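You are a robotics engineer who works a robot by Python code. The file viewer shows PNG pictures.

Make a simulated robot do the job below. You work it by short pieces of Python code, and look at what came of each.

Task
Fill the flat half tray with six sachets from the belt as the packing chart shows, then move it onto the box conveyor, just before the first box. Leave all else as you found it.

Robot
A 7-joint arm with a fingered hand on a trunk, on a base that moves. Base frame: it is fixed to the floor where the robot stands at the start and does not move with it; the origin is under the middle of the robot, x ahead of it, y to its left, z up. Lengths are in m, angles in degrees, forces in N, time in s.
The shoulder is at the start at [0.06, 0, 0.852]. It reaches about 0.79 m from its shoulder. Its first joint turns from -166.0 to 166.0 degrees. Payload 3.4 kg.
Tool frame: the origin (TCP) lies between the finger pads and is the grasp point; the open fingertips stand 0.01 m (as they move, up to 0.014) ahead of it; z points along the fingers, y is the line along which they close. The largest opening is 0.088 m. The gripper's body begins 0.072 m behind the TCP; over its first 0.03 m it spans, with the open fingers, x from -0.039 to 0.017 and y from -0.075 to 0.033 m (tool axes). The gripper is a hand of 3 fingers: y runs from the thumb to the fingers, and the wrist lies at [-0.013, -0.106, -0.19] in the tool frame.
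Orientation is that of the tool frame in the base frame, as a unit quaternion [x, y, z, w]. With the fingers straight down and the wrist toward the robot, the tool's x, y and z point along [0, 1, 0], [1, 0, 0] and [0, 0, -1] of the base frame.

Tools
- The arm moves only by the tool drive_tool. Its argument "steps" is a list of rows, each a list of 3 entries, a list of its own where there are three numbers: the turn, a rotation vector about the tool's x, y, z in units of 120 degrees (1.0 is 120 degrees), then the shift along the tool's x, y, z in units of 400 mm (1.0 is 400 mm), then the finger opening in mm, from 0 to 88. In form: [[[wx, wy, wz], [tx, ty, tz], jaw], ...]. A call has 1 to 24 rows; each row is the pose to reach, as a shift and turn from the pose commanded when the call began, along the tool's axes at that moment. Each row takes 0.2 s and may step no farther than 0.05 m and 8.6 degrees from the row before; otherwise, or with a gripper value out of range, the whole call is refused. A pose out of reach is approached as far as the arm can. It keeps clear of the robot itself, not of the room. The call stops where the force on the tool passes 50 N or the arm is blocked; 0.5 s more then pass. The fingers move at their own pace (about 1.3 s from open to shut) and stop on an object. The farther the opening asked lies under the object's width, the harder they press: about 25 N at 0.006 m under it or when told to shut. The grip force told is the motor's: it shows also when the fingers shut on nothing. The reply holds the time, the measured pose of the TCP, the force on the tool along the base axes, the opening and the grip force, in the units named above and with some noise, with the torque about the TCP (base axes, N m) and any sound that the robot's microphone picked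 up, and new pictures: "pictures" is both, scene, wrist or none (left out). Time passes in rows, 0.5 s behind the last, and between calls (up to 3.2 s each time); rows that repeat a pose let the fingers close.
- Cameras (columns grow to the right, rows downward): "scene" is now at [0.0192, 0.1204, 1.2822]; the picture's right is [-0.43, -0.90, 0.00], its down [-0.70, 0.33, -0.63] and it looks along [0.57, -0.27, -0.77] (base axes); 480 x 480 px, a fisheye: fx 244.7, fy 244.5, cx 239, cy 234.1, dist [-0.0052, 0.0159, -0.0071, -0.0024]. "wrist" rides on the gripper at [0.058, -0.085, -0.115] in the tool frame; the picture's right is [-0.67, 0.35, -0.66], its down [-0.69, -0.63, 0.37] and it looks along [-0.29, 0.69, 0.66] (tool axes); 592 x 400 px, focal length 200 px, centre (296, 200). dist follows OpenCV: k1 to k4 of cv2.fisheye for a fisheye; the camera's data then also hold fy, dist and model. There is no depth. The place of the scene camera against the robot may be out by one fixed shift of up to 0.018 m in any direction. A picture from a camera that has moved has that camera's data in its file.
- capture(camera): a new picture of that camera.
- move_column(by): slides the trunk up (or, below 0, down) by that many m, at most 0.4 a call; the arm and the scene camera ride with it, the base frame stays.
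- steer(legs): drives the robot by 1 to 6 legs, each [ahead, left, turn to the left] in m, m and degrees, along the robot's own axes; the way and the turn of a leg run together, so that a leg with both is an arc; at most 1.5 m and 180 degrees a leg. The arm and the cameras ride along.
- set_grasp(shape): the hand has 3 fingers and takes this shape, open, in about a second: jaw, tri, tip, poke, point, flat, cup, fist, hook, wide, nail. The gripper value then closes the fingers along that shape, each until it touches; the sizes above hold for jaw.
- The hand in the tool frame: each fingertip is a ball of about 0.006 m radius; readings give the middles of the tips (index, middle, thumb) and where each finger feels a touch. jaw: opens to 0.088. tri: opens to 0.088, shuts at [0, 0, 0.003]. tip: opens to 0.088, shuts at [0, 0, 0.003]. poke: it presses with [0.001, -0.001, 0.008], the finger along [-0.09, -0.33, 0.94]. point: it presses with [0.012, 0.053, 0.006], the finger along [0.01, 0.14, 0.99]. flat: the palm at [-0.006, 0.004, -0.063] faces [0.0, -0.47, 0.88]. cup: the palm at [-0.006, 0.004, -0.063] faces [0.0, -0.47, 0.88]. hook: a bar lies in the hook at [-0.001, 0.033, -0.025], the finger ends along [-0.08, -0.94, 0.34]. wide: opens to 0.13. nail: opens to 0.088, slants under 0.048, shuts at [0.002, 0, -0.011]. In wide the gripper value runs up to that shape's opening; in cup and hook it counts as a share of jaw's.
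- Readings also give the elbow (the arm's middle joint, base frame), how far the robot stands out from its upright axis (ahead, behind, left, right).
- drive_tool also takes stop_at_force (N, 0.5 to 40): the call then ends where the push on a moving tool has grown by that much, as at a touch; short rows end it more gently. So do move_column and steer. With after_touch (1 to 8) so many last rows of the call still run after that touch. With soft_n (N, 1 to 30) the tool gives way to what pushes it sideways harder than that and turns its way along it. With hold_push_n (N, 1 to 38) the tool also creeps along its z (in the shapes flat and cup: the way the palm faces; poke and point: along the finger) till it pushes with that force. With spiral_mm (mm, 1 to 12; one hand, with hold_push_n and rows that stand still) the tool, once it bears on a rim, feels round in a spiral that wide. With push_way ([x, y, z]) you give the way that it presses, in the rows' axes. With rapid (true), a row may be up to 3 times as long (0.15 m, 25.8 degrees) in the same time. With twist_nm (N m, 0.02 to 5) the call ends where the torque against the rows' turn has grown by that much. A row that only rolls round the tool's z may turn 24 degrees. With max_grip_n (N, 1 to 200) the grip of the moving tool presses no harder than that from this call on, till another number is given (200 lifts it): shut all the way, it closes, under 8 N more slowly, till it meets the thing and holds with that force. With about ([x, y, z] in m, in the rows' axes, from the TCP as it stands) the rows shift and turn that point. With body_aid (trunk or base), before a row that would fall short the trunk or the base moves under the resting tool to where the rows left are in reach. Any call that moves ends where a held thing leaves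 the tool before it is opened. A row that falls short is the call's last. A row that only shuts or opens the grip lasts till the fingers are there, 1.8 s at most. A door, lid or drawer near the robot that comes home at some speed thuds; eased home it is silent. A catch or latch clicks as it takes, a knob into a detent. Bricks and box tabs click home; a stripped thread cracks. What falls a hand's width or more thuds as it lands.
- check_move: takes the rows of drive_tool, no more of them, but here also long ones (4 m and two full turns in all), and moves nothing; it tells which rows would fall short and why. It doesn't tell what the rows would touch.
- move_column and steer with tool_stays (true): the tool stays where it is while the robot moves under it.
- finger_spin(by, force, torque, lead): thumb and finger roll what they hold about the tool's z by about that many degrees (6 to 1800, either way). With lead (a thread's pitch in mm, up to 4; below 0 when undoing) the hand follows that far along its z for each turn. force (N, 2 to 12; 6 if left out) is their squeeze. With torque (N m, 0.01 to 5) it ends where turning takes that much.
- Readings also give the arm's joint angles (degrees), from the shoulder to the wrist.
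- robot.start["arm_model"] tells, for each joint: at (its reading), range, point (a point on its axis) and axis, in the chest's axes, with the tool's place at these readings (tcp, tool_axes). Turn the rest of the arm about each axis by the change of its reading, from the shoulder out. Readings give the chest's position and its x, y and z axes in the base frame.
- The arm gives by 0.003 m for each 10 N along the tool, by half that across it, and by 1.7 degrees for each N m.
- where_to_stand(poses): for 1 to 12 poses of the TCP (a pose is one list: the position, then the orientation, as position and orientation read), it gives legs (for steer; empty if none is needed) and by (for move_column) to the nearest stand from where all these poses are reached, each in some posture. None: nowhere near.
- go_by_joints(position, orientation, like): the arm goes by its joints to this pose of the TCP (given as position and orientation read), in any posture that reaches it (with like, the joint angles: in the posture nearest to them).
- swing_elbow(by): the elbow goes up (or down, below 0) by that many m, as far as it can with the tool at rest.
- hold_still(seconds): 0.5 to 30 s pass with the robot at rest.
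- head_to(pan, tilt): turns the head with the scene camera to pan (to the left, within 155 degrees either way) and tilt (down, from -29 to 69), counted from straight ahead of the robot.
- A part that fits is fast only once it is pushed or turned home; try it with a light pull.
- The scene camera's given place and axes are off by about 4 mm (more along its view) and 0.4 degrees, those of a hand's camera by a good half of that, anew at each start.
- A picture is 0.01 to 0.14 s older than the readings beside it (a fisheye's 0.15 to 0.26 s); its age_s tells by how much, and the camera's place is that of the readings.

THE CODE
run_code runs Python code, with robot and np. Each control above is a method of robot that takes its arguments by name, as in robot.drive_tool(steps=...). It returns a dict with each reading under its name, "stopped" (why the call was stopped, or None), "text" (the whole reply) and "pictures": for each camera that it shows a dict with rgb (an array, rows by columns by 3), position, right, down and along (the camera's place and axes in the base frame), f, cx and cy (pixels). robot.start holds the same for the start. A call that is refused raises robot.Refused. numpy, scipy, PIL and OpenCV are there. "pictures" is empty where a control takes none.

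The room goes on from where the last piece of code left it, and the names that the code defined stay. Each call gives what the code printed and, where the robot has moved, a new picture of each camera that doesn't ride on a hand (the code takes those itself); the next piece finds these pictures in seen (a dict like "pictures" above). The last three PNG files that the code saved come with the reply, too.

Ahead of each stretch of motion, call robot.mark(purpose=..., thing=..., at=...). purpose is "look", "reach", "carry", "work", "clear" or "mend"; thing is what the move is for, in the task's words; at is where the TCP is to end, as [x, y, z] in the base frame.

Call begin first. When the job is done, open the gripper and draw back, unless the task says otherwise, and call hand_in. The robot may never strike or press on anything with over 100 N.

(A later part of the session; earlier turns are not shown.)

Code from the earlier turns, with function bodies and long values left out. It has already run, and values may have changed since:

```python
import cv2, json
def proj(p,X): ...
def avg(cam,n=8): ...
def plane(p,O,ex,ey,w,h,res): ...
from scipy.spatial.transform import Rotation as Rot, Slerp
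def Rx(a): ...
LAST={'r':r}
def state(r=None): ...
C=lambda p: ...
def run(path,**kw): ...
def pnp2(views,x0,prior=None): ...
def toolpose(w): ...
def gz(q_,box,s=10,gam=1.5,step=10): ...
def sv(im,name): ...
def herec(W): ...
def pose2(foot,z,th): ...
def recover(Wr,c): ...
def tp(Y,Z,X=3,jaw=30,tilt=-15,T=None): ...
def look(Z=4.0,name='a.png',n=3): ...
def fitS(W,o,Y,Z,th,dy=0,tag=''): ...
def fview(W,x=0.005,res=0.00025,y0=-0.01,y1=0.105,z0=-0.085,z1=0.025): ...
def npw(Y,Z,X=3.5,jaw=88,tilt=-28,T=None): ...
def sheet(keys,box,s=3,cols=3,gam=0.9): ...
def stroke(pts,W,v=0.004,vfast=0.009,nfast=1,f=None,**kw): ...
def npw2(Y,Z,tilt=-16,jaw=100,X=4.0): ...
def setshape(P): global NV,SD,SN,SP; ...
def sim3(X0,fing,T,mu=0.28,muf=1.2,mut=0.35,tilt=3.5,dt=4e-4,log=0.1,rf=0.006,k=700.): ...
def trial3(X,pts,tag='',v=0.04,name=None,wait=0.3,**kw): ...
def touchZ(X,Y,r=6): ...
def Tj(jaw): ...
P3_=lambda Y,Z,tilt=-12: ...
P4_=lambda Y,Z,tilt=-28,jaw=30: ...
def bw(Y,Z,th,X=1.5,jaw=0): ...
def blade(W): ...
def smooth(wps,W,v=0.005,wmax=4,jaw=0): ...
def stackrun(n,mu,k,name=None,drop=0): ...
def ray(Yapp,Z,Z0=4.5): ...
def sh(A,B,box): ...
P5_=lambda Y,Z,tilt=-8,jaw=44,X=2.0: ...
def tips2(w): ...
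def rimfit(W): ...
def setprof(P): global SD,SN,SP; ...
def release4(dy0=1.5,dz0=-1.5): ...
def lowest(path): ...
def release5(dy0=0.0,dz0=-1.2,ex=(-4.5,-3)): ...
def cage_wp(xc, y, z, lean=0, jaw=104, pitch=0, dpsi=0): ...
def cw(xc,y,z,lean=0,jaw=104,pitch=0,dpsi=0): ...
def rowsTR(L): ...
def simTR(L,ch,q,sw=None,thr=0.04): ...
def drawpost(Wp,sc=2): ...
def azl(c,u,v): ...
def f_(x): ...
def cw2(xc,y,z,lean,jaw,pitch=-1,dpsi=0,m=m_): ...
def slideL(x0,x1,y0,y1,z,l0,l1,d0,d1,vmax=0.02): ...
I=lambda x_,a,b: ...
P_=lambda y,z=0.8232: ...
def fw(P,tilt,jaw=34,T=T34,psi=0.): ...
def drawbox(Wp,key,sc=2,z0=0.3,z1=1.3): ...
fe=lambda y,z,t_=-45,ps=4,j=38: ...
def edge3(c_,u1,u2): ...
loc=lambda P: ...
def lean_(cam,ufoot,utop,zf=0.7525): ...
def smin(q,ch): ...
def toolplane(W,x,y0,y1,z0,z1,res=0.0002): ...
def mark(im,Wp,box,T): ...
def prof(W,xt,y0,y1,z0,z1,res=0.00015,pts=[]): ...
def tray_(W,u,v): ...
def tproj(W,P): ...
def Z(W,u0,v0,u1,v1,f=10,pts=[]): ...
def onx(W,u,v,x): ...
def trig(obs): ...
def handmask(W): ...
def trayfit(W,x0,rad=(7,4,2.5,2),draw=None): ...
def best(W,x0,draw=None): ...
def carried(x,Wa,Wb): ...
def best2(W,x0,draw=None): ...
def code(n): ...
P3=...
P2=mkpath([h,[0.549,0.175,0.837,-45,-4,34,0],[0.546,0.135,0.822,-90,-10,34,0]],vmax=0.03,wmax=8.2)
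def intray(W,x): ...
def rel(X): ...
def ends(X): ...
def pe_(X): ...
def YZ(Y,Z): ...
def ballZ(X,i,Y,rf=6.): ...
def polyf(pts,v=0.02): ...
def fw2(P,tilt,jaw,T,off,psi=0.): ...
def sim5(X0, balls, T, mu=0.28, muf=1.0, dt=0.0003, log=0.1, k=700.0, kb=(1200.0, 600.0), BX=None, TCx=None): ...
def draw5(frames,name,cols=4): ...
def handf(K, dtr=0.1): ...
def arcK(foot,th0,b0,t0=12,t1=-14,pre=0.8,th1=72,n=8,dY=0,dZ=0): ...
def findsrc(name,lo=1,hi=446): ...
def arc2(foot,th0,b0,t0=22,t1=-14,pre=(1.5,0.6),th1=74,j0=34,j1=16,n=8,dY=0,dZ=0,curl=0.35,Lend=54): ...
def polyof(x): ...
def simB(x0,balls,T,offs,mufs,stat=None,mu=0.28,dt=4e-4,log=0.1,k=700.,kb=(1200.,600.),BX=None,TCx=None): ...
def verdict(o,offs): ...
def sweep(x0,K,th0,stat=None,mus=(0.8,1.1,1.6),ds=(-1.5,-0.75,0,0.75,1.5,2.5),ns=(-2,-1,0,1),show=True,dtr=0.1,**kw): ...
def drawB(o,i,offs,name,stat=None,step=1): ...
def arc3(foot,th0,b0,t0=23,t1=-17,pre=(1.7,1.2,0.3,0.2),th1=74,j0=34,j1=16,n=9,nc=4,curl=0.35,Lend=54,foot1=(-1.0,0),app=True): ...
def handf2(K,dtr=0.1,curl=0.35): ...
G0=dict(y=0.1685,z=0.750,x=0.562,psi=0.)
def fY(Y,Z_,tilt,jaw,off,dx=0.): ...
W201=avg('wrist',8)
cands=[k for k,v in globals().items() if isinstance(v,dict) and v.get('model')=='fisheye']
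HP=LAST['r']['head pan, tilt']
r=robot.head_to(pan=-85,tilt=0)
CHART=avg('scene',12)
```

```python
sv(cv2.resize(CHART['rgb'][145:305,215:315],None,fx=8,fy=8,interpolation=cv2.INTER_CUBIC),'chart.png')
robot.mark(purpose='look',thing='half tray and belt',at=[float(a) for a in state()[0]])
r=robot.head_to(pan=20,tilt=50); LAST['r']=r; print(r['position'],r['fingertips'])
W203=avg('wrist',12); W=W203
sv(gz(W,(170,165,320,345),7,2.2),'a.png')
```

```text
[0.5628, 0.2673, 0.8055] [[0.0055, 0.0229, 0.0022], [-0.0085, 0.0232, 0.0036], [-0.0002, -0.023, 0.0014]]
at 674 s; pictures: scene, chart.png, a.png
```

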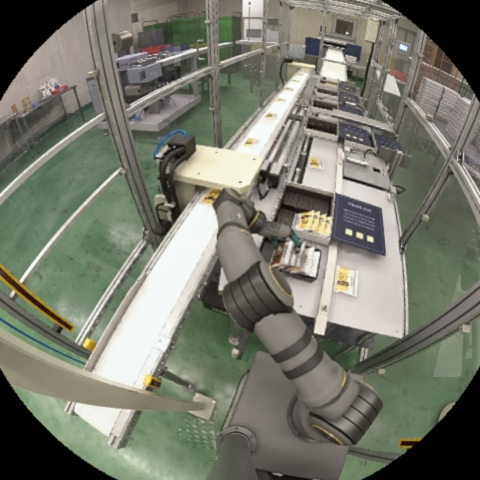

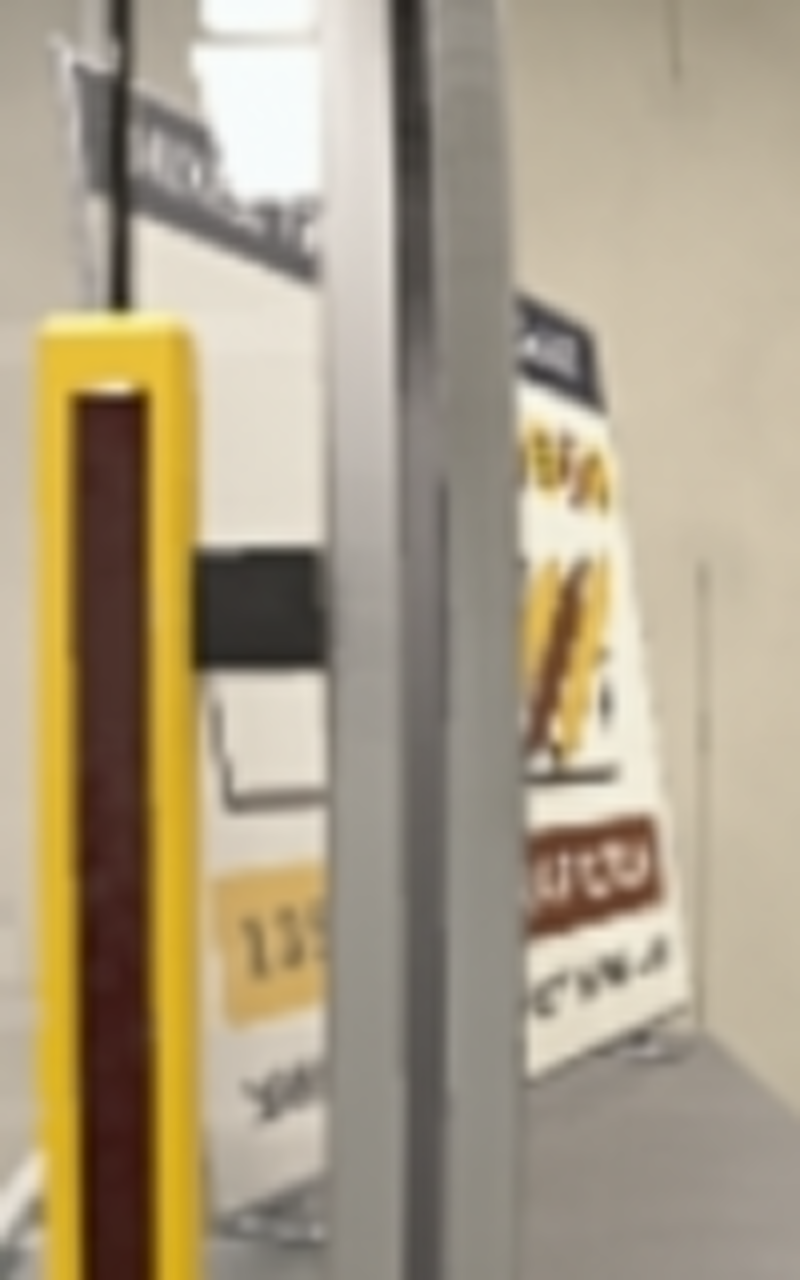

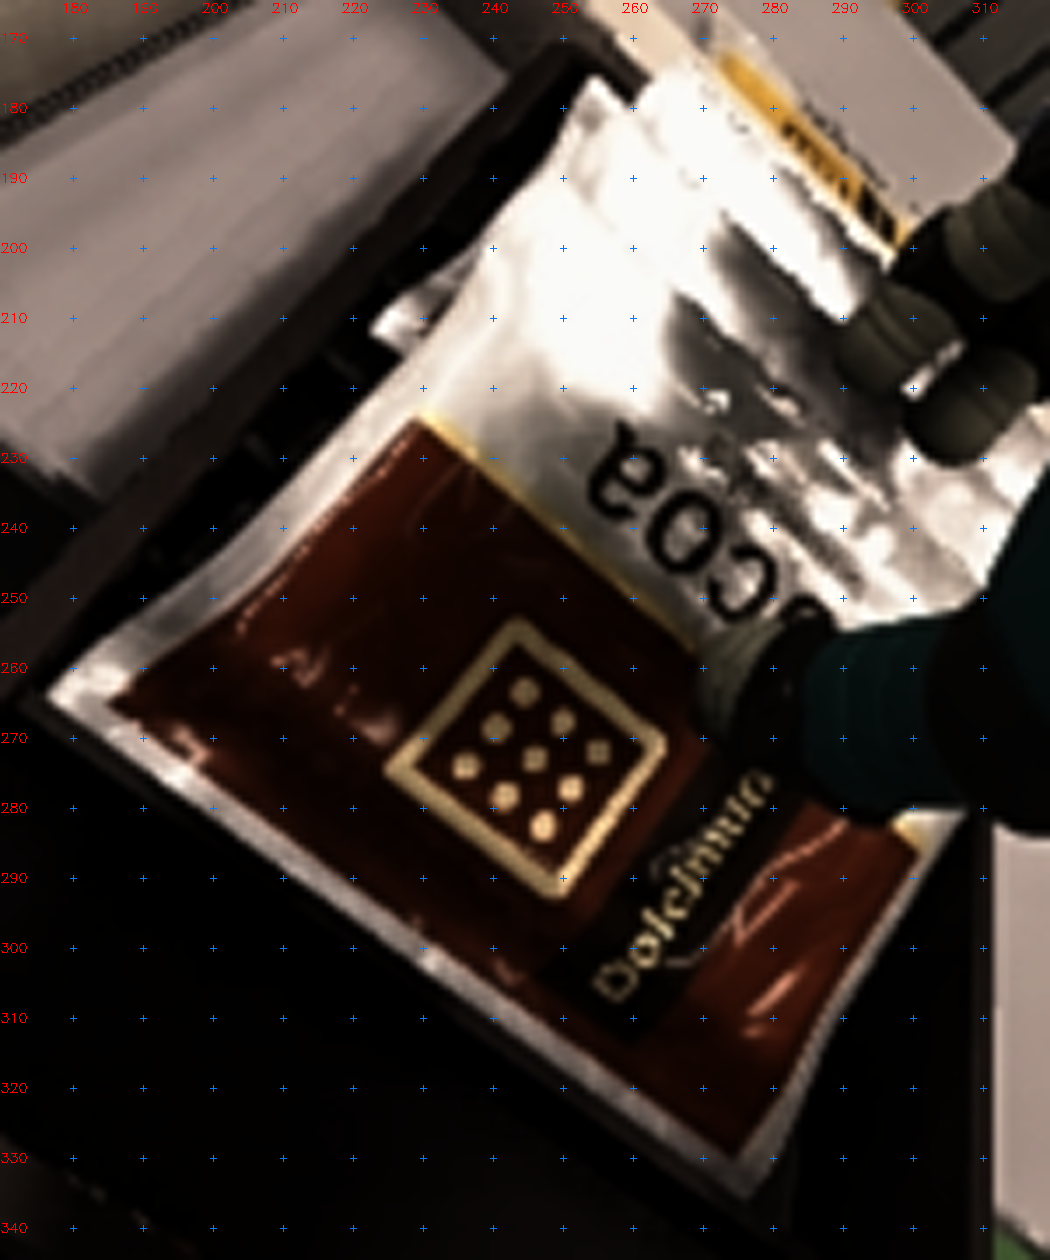

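```python
def gYZ(P): P=np.array(P); return np.round([(P[0]-G0['x'])*1e3,(P[1]-G0['y'])*1e3,(P[2]-G0['z'])*1e3],1)
def fitG(W,o,Y,Z_,th,prior=None):
    x0=np.r_[G0['x'],G0['y']+Y*1e-3,G0['z']+Z_*1e-3,Rot.from_matrix(Rx(-th)).as_rotvec()]
    t,Rs=pnp2([(C(W),o,1)],x0,prior)
    print('centre',gYZ(t),'rot',Rot.from_matrix(Rs).as_euler('xyz',degrees=True).round(1),'foot',gYZ(t+Rs@[0,0.036,0]),'top',gYZ(t+Rs@[0,-0.036,0])); return t,Rs
def tipsG(W):
    pt,Rt=toolpose(W); T=[gYZ(pt+Rt@t_) for t_ in np.array(LAST['r']['fingertips'])]; print('tips',[t_.tolist() for t_ in T]); return np.array(T)
o203={'l2':(243.3,252.6),'l3':(265.0,270.6),'l4':(249.0,293.0),'l1':(224.2,274.5),'y4':(229.0,224.4),'y3':(184.5,265.0),'y1':(274.6,330.2),'y2':(300.6,286.5),'c2':(175.5,264.0),'c1':(276,336.5)}
t6,R6=fitG(W203,o203,110,27,43); tipsG(W203)
o201={'c3':(132,286),'c4':(238.5,355),'y4':(112.6,320),'y2':(206,373),'y3':(87,337),'y1':(185.5,387),'l2':(131.5,343),'l3':(158.5,358),'l4':(145.5,369),'l1':(117.5,354),'c2':(76,337),'c1':(188,393)}
fitG(W201,o201,110,27,43)
c1_,c3_=C(W201),C(W203)
for nm,a,b in (('#6',(132,286),(238.5,355)),('#5',(155,266),(256,335.5)),('#4',(177,248.5),(271,320)),('#3',(210,221.5),(286.5,286))): print(nm,gYZ(edge3(c1_,a,b)))
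xt=best2(W203,[0.5607,0.344,0.7774,-0.4,0.1,-0.5],draw='t.png'); print(xt)
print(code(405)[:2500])
```

```text
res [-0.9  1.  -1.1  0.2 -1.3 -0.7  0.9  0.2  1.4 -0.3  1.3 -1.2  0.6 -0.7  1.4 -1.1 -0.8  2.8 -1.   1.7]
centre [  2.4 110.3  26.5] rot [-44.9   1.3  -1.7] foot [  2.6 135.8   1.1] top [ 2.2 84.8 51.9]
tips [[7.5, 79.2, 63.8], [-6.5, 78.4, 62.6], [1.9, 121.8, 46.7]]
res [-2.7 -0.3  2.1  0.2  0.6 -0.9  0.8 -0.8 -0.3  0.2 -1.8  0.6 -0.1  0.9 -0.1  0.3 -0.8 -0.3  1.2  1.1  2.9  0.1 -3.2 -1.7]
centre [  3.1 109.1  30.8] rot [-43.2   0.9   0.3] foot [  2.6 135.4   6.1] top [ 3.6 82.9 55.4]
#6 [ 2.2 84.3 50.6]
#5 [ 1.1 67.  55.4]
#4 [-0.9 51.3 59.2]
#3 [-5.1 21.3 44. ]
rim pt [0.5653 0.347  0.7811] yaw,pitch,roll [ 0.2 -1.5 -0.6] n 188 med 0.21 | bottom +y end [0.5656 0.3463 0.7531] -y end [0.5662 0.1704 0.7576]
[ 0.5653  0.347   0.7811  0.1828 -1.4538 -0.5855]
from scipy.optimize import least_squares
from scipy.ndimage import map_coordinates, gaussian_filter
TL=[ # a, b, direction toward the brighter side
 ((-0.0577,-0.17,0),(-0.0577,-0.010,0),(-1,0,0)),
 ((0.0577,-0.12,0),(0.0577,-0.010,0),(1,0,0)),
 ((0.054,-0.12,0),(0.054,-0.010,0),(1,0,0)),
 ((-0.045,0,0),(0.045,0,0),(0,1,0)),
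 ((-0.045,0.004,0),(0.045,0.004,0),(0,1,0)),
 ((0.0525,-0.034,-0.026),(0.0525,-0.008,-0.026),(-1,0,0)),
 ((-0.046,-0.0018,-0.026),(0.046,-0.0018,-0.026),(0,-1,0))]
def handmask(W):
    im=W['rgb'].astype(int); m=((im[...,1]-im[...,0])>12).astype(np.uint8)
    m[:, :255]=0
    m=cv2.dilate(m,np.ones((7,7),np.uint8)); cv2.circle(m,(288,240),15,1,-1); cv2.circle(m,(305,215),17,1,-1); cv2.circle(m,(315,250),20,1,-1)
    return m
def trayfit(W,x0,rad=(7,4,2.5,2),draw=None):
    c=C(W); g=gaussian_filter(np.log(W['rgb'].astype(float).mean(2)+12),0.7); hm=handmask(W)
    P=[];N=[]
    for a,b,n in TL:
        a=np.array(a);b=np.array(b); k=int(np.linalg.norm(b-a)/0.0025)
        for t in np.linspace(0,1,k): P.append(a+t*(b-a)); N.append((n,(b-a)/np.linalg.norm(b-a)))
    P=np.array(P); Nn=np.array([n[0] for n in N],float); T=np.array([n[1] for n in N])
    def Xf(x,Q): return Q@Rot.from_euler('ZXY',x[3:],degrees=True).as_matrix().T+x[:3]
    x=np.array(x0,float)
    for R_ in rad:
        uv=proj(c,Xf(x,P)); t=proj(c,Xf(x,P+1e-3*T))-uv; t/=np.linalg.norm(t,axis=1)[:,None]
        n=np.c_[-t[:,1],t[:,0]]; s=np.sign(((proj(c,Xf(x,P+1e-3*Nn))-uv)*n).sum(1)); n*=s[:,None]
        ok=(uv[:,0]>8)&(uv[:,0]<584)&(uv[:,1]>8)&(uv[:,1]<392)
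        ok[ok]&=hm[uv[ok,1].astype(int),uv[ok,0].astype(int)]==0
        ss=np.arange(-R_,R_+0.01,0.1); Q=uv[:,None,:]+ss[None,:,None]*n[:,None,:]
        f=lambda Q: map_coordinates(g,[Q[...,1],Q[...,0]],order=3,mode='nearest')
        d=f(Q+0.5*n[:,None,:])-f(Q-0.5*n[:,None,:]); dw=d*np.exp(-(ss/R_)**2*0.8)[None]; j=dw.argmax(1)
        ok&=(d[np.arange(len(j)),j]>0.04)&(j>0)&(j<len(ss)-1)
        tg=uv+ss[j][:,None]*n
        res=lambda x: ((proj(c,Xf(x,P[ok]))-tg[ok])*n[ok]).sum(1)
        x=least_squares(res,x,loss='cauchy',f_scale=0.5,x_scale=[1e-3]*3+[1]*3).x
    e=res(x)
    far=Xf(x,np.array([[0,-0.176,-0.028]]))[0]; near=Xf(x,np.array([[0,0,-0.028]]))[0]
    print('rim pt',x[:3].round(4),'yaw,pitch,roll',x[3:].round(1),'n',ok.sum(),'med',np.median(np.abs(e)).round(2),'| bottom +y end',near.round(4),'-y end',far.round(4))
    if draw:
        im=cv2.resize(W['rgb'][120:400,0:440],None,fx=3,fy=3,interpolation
at 674 s; pictures: t.png
```

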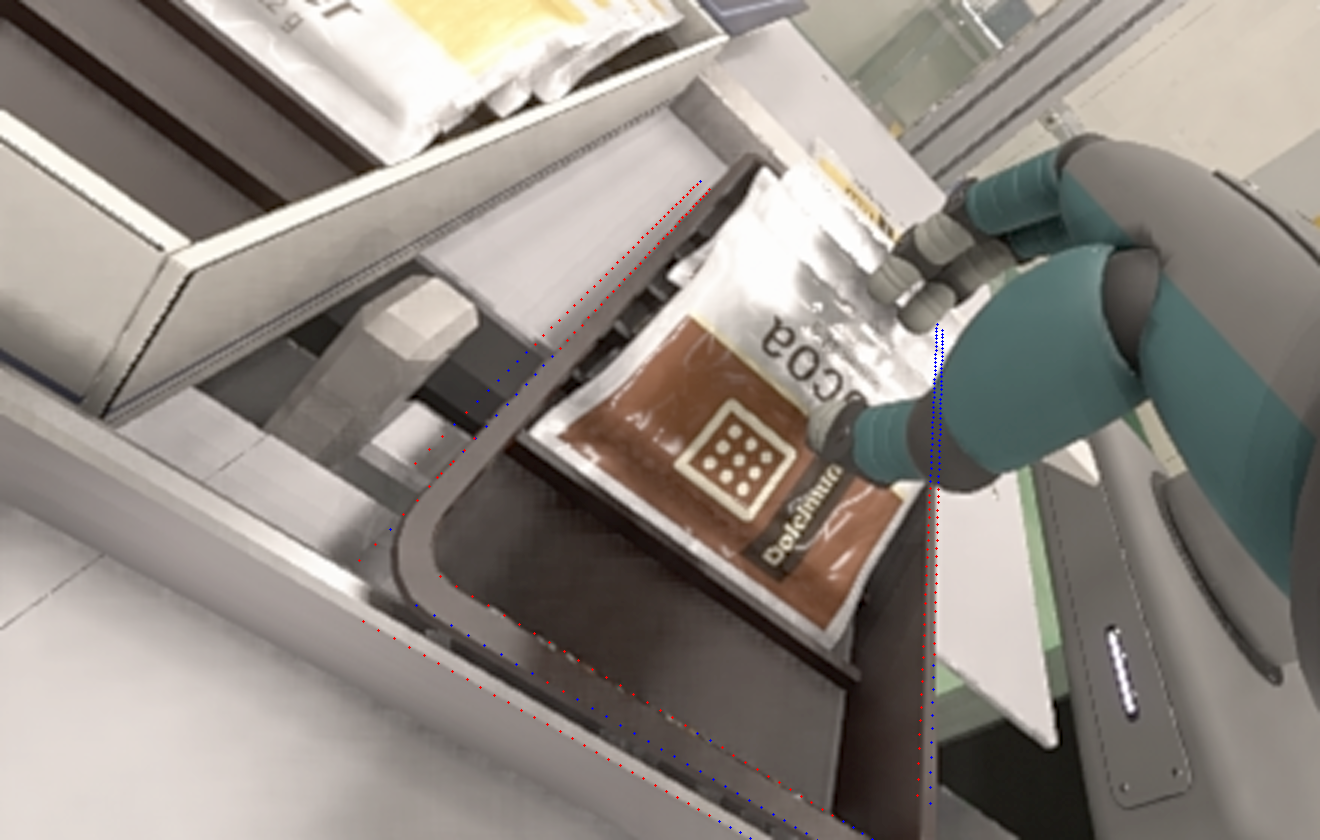

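```python
def gP(X,Y,Z_): return np.array([G0['x']+X*1e-3,G0['y']+Y*1e-3,G0['z']+Z_*1e-3])
def ovl(W,lines,box,s,gam=1.5,balls=True):
    im=np.ascontiguousarray(gz(W,box,s,gam)); c=C(W); U=lambda P:((proj(c,P)-[box[0],box[1]]+0.5)*s)
    for a,b,col in lines:
        for t in np.linspace(0,1,21):
            u=U(gP(*(np.array(a)*(1-t)+np.array(b)*t))); cv2.circle(im,(int(u[0]),int(u[1])),2,col,-1)
    if balls:
        pt,Rt=toolpose(W)
        for t_ in np.array(LAST['r']['fingertips']):
            P=pt+Rt@t_; u=U(P); d=np.linalg.norm(P-c['position']); cv2.circle(im,(int(u[0]),int(u[1])),int(0.006/((P-c['position'])@c['along'])*c['f']*s),(0,255,0),1,cv2.LINE_AA)
    return im
L=[((-45,84.3,50.8),(49,84.3,50.8),(255,0,0)),((-46,67,55.4),(48,67,55.4),(0,160,255)),((-48,51.3,59.2),(46,51.3,59.2),(255,0,255)),((-50,136.5,6.5),(55,136.5,6.5),(255,255,0))]
box=(235,165,325,265)
sv(np.hstack([gz(W203,box,9,1.6),ovl(W203,L,box,9,1.6)]),'a.png')
sv(ovl(W203,L,(165,160,330,350),6,0.6),'b.png')
```

```text
at 674 s; pictures: a.png, b.png
```

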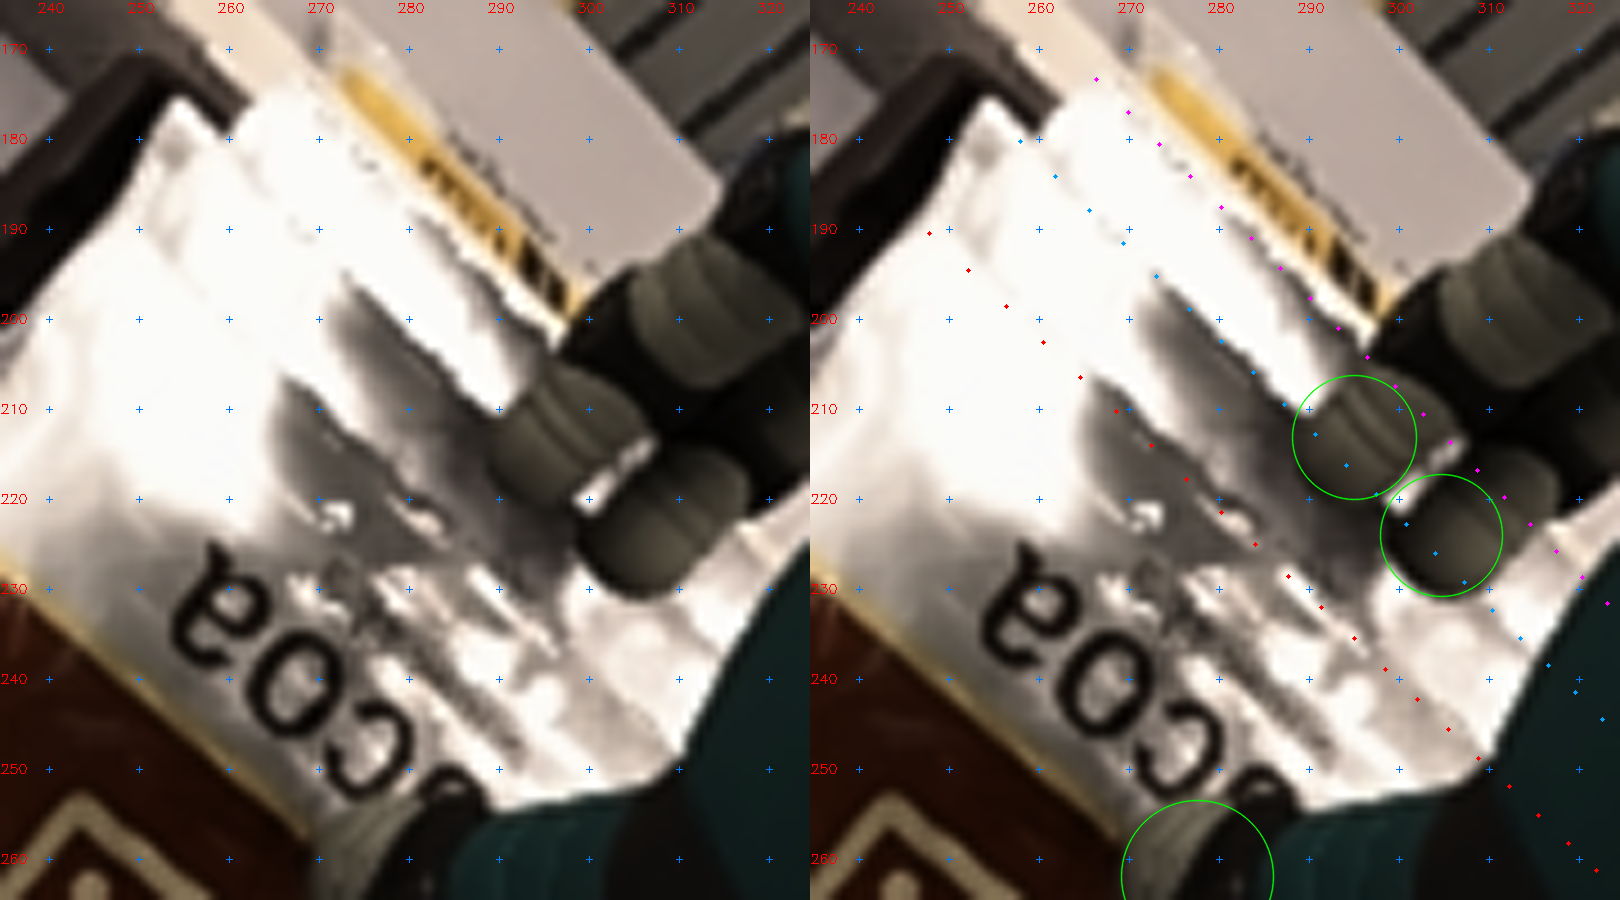

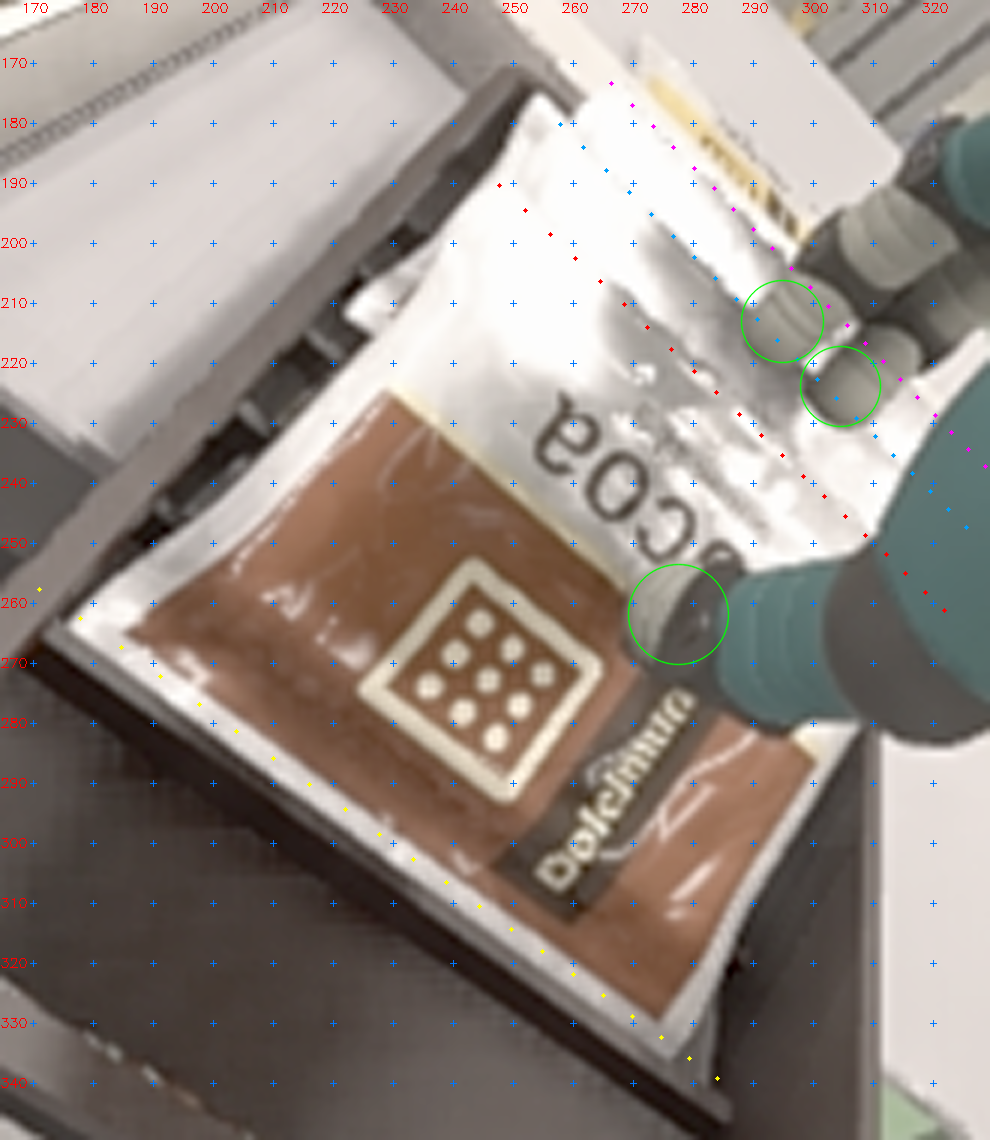

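```python
def overlap(Y,Z_,foot,th):
    x=pose2(foot[0]-87.5,foot[1]-2,th); P,_=polyof(np.array(x)); E=np.roll(P,-1,0)-P; fp=YZ(Y,Z_); t_=np.clip(((fp-P)*E).sum(-1)/(E*E).sum(-1),0,1)
    return round(6-1e3*np.linalg.norm(P+t_[:,None]*E-fp,axis=1).min(),1)
def arcR(foot,th0,b0,deep=1.0,up=0.,**kw):
    K=arc3(foot,th0,b0,**kw); a=np.radians(th0); K[:,:2]+=deep*np.array([np.cos(a),-np.sin(a)])+up*np.array([np.sin(a),np.cos(a)]); return K
K=arcR((136.1,1.9),43.5,-14,deep=0.9,up=0.2,n=16,nc=6,j1=15.4); print(K.round(1)[:5],[overlap(k[0],k[1],(115.7,1.9),47.7) for k in K[:4]])
W=W203; hh,off=herec(W); print(off); p,R,ch,q=state()
DX=0.0023
path=np.array([fY(*k,off,DX) for k in K[:3]]); print((path[:,:3]-p).round(4))
robot.mark(purpose='mend',thing='cocoa sachet (#6), top of the stack',at=[float(a) for a in fY(*K[-1],off,DX)[:3]])
r=run(path); W=W204=avg('wrist',10); tipsG(W)
L=[((-45,83.9,51.5),(49,83.9,51.5),(255,0,0)),((-46,67,55.4),(48,67,55.4),(0,160,255)),((-48,51.3,59.7),(46,51.3,59.7),(255,0,255))]
box=(240,170,330,270); sv(np.hstack([gz(W,box,9,1.6),ovl(W,L,box,9,1.6)]),'a.png')
def onplane(W,foot,th,X0=-60,X1=60,L0=-8,L1=110,res=0.15,gam=1.2):
    a=np.radians(th); ax=np.array([0,-np.cos(a),np.sin(a)]); im=plane(C(W),gP(X1,*foot)+ax*L1*1e-3,[-1,0,0],-ax,(X1-X0)*1e-3,(L1-L0)*1e-3,res*1e-3)
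    im=np.ascontiguousarray((255*(im/255.)**gam).astype(np.uint8))
    for l in range(0,L1,10):
        cv2.putText(im,str(l),(0,int((L1-l)/res)+4),0,0.4,(255,0,0),1)
        for X in range(-50,51,10): cv2.drawMarker(im,(int((X1-X)/res),int((L1-l)/res)),(0,120,255),cv2.MARKER_CROSS,5,1)
    return im
sv(np.hstack([onplane(w_,(136.1,1.9),43.5) for w_ in (W203,W204)]),'b.png')
```

```text
[[81.3 61.7 23.  34. ]
 [81.  57.  23.  34. ]
 [82.3 54.9 23.  34. ]
 [83.7 56.6 20.5 34. ]
 [85.2 58.2 18.  34. ]] [np.float64(-5.6), np.float64(-1.6), np.float64(-0.8), np.float64(-3.0)]
[ 0.0001 -0.0009 -0.0014]
[[ 0.0006  0.0027 -0.0016]
 [ 0.0006  0.0024 -0.0063]
 [ 0.0006  0.0037 -0.0084]]
t 674.8 pos [0.5637, 0.2719, 0.7983] q [0.98, -0.001, -0.001, 0.198] F [0.1, 0.8, 0.3] w 0.034 gf 0.1 stopped None
   joints [-63.2, 63.5, -40.8, 58.4, -13.3, 101.2, 121.3] elbow [0.2918, 0.2895, 1.0143] chest [0.1015, 0.081, 0.9209] base [0.1033, 0.0778, -0.4]
   >> joints allow a turn about the tool's z of: [10.0, -250.0]
tips [[7.2, 84.0, 57.0], [-6.8, 83.2, 55.8], [1.5, 126.6, 39.9]]
at 675 s; pictures: scene, a.png, b.png
```

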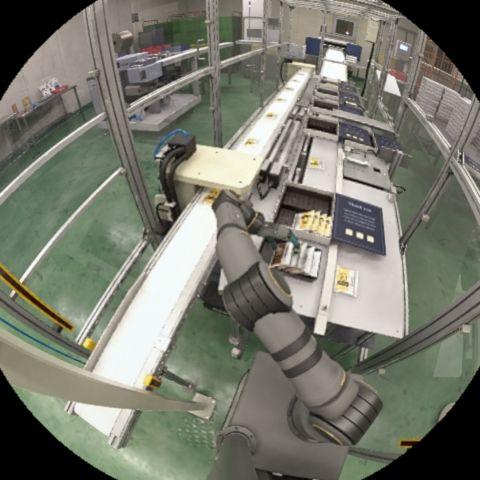

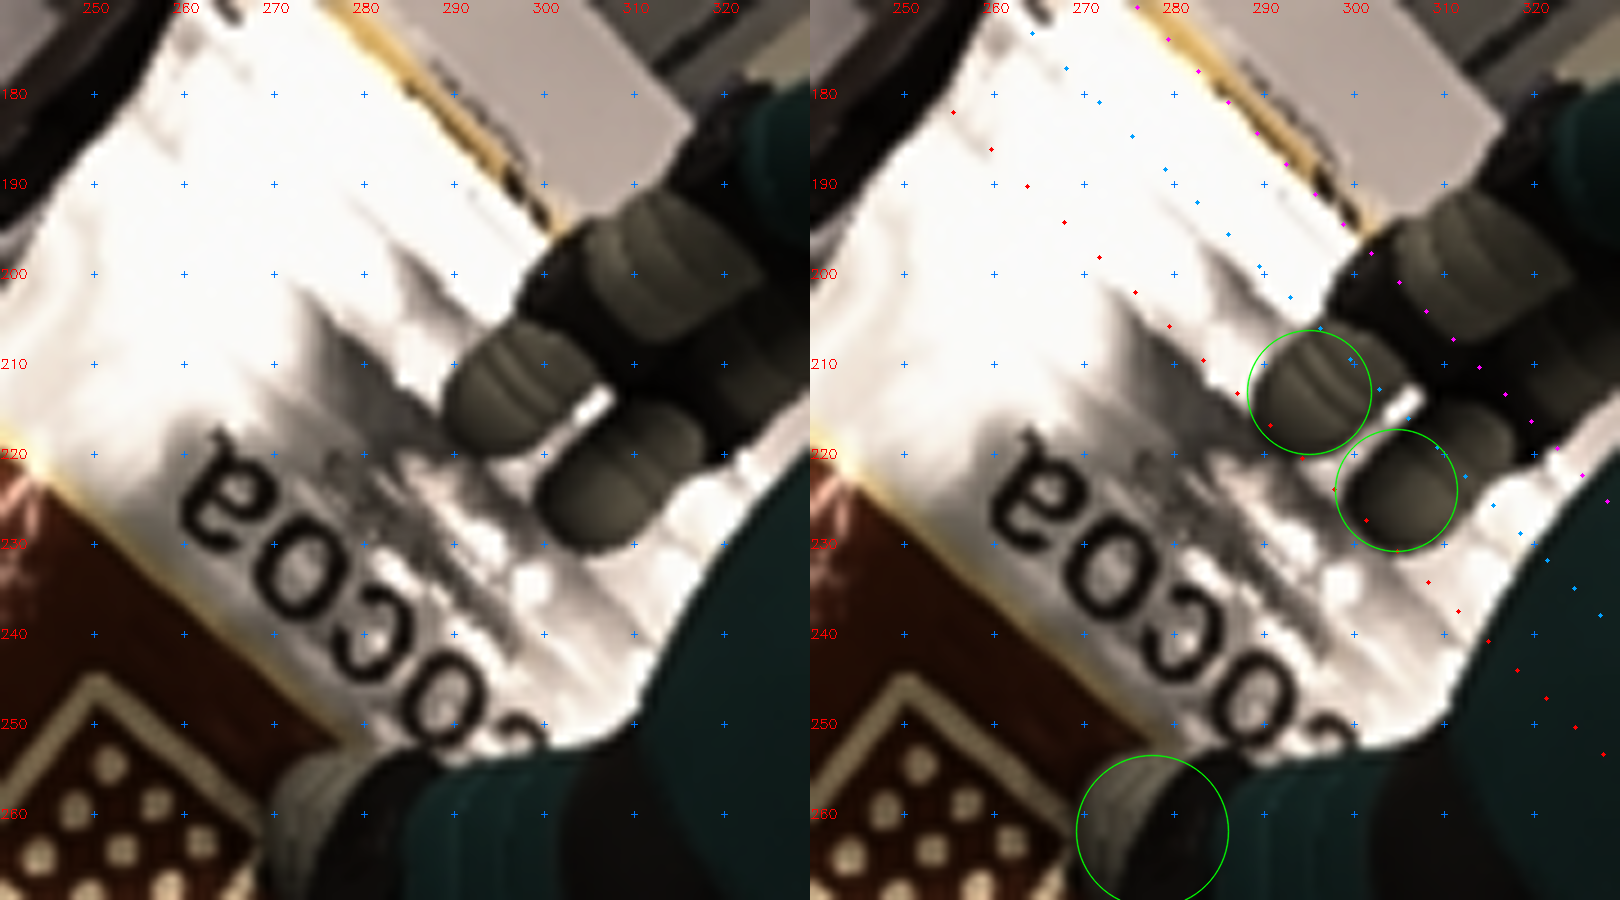

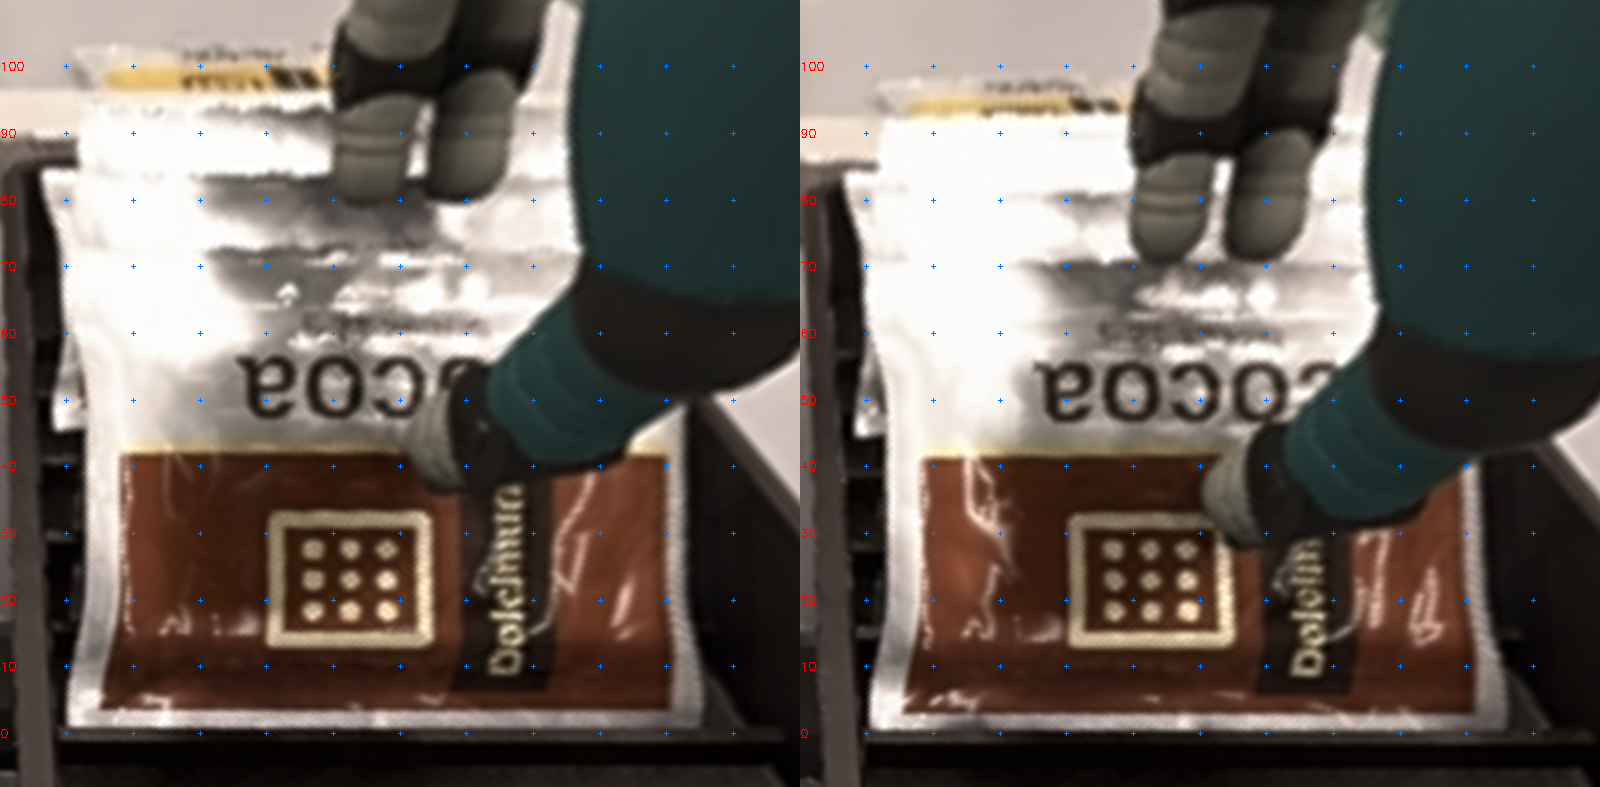

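```python
print(LAST['r']['text'][-900:])
W=W205=avg('wrist',12); tipsG(W)
sv(np.hstack([gz(w_,(215,150,310,250),9,1.3) for w_ in (W203,W205)]),'a.png')
sv(gz(W,(170,165,320,345),7,1.3),'b.png')
S205=avg('scene',10); sv(cv2.resize(S205['rgb'][225:295,255:345],None,fx=12,fy=12,interpolation=cv2.INTER_CUBIC),'s.png')
```

```text
time_s: 674.8
position: [0.5637, 0.2719, 0.7983]
orientation: [0.98, -0.001, -0.001, 0.198]
ft_force: [0.1, 0.8, 0.3]
ft_torque: [-0.01, 0.02, -0.02]
gripper_width: 0.034
grasp_force: 0.1
shape: wide
fingertips: [[0.0055, 0.0229, 0.0022], [-0.0085, 0.0232, 0.0036], [-0.0002, -0.023, 0.0014]]
joint angles: [-63.2, 63.5, -40.8, 58.4, -13.3, 101.2, 121.3]
elbow: [0.2918, 0.2895, 1.0143]
joints allow a turn about the tool's z of: [10.0, -250.0]
trunk travel left (down, up): [-0.395, 0.195]
robot x, y, heading: [0.1033, 0.0778, -0.4]
stands out: [0.538, 0.265, 0.419, 0.275]
chest position: [0.1015, 0.081, 0.9209]
chest axes: [[1.0, -0.003, 0.0002], [0.003, 1.0, -0.0013], [-0.0002, 0.0013, 1.0]]
head pan, tilt: [19.9, 49.9]
tips [[7.2, 84.0, 57.0], [-6.8, 83.2, 55.8], [1.5, 126.6, 39.9]]
at 675 s; pictures: a.png, b.png, s.png
```

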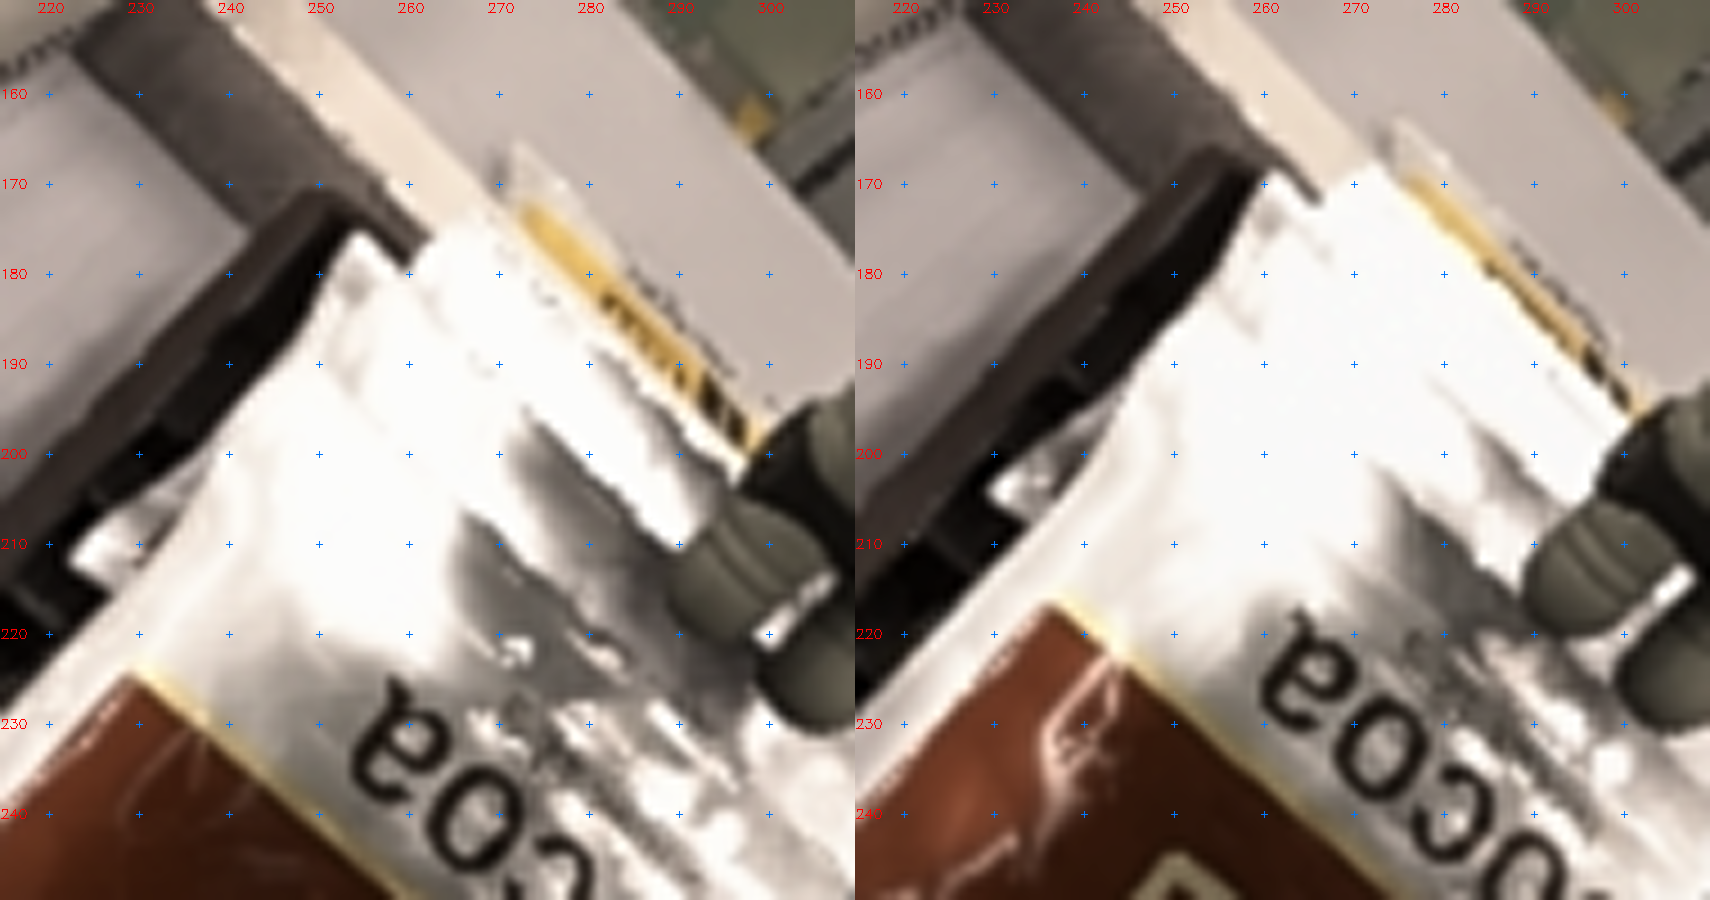

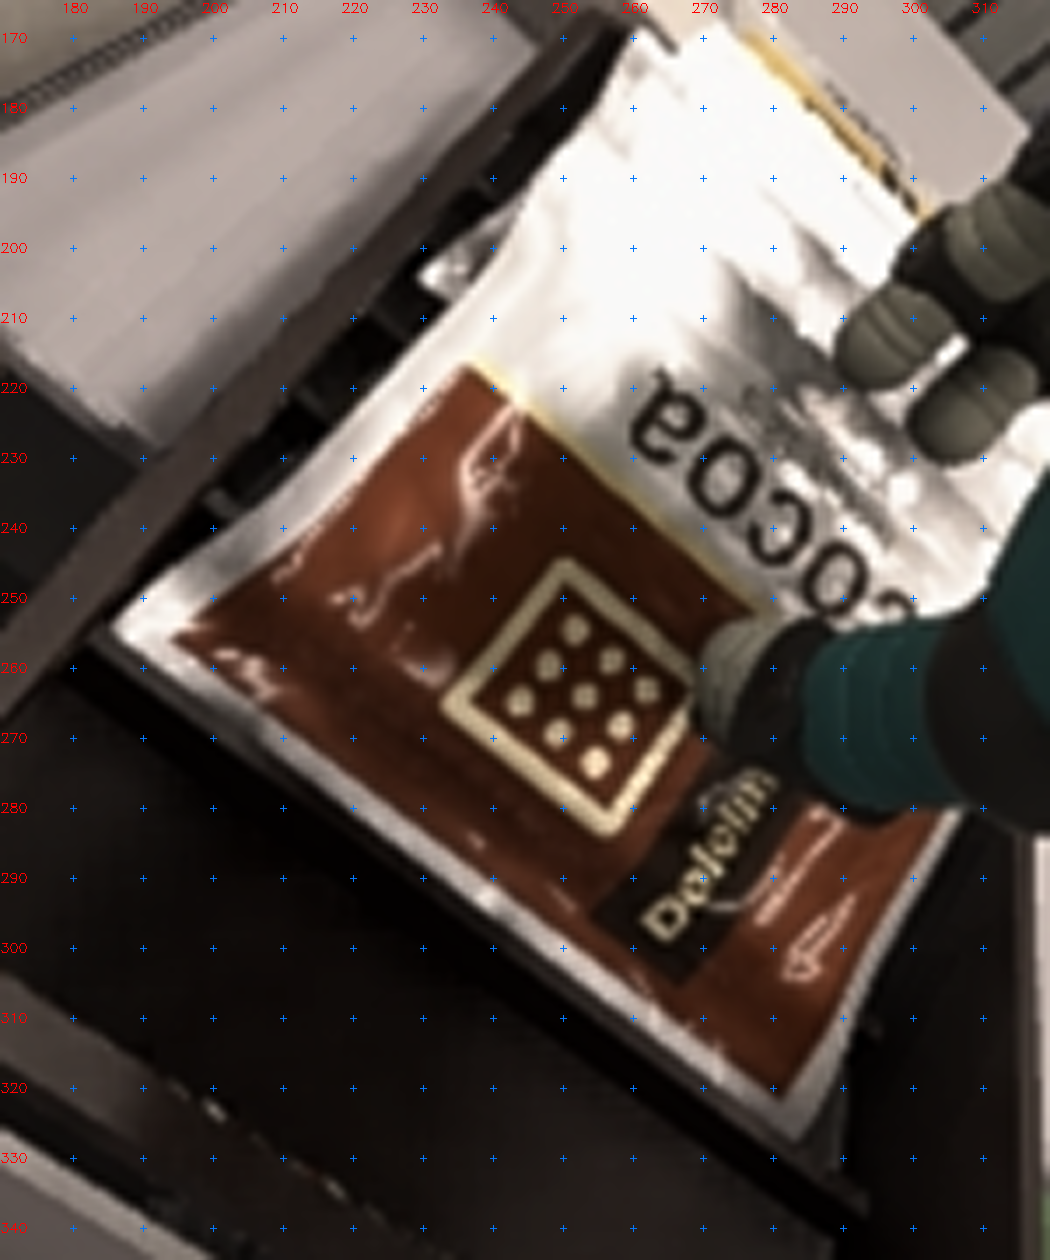

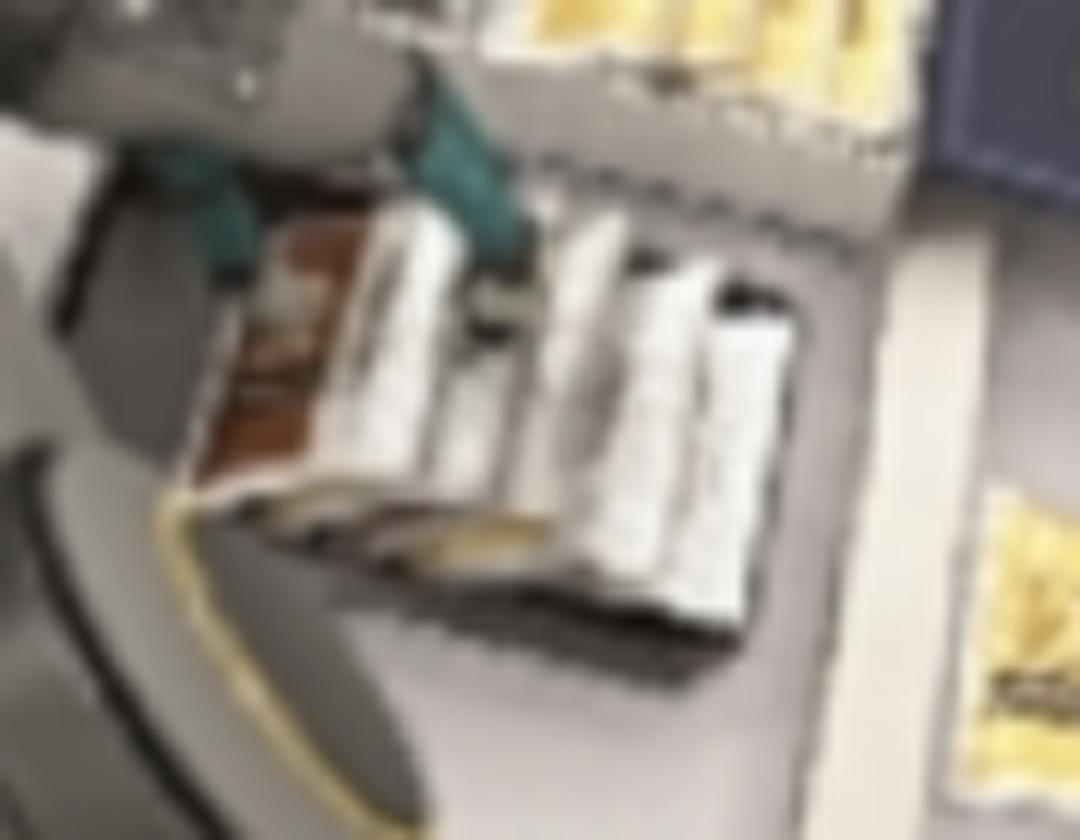

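```python
def patch(W,t,Rs,c,hw,res=0.0002,marg=0.):
    O=t+Rs@(np.array(c)+[hw[0]+marg,-hw[1]-marg,0]); return plane(C(W),O,-Rs[:,0],Rs[:,1],2*(hw[0]+marg),2*(hw[1]+marg),res).astype(np.float32).mean(2)
def pmatch(WA,WB,t,Rs,c,hw,marg=0.003,res=0.0002):
    a=np.log(patch(WA,t,Rs,c,hw,res)+20); b=np.log(patch(WB,t,Rs,c,hw,res,marg)+20); m=cv2.matchTemplate(b,a,cv2.TM_CCOEFF_NORMED); _,mx,_,(u,v)=cv2.minMaxLoc(m)
    sub=lambda m0,m1,m2:0.5*(m0-m2)/(m0-2*m1+m2) if (m0-2*m1+m2)!=0 else 0
    du=sub(*m[v,u-1:u+2]) if 0<u<m.shape[1]-1 else 0; dv=sub(*m[v-1:v+2,u]) if 0<v<m.shape[0]-1 else 0
    return -((u+du)*res-marg)*1e3,((v+dv)*res-marg)*1e3,mx
t_=gP(2.3,110,26.7); R_=Rx(-43.5)
for nm,c,hw in (('label',(0.009,0.014,0.0055),(0.009,0.008)),('y4',(0.039,-0.0066,0.003),(0.005,0.004)),('y3',(0.043,0.031,0.0005),(0.005,0.004)),('y1',(-0.0425,0.030,0.0005),(0.005,0.004)),('a',(0.016,-0.015,0.005),(0.006,0.006)),('oc',(0.003,-0.015,0.005),(0.008,0.005)),('c3',(0.046,-0.035,0),(0.004,0.004)),('Dolc',(-0.017,0.022,0.004),(0.005,0.007))):
    print(nm,np.round(pmatch(W203,W205,t_,R_,c,hw),2))
print('#5 corner',np.round(pmatch(W203,W205,gP(1.1,91.4,28.7),Rx(-47.7),(0.049,-0.037,0),(0.004,0.003)),2))
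print('#4 corner',np.round(pmatch(W203,W205,gP(-1,73.4,30.7),Rx(-52.5),(0.047,-0.036,0),(0.004,0.003)),2))
print('rim far',np.round(pmatch(W203,W205,gP(56,100,29),np.eye(3),(0,0,0),(0.008,0.03)),2),'lug',np.round(pmatch(W203,W205,gP(78,140,20),np.eye(3),(0,0,0),(0.012,0.012)),2),'rib end',np.round(pmatch(W203,W205,gP(-50,138,5),np.eye(3),(0,0,0),(0.006,0.006)),2))
sv(np.hstack([onplane(w_,(136.1,1.9),43.5,X0=-30,X1=60,L0=50,L1=100,res=0.1,gam=4) for w_ in (W203,W205)]),'b.png')
```

```text
label [-0.08  0.36  0.98]
y4 [0.28 0.81 0.98]
y3 [-0.43  0.49  0.96]
y1 [-0.54  0.53  0.99]
a [0.4  1.03 0.95]
oc [0.61 1.01 0.92]
c3 [-0.38  1.65  0.99]
Dolc [-0.25  0.35  0.94]
#5 corner [-0.7   0.18  0.89]
#4 corner [0.09 1.8  0.83]
rim far [-0.26  2.33  0.94] lug [-0.68  1.36  0.95] rib end [-0.66  0.69  0.98]
at 675 s; pictures: b.png
```

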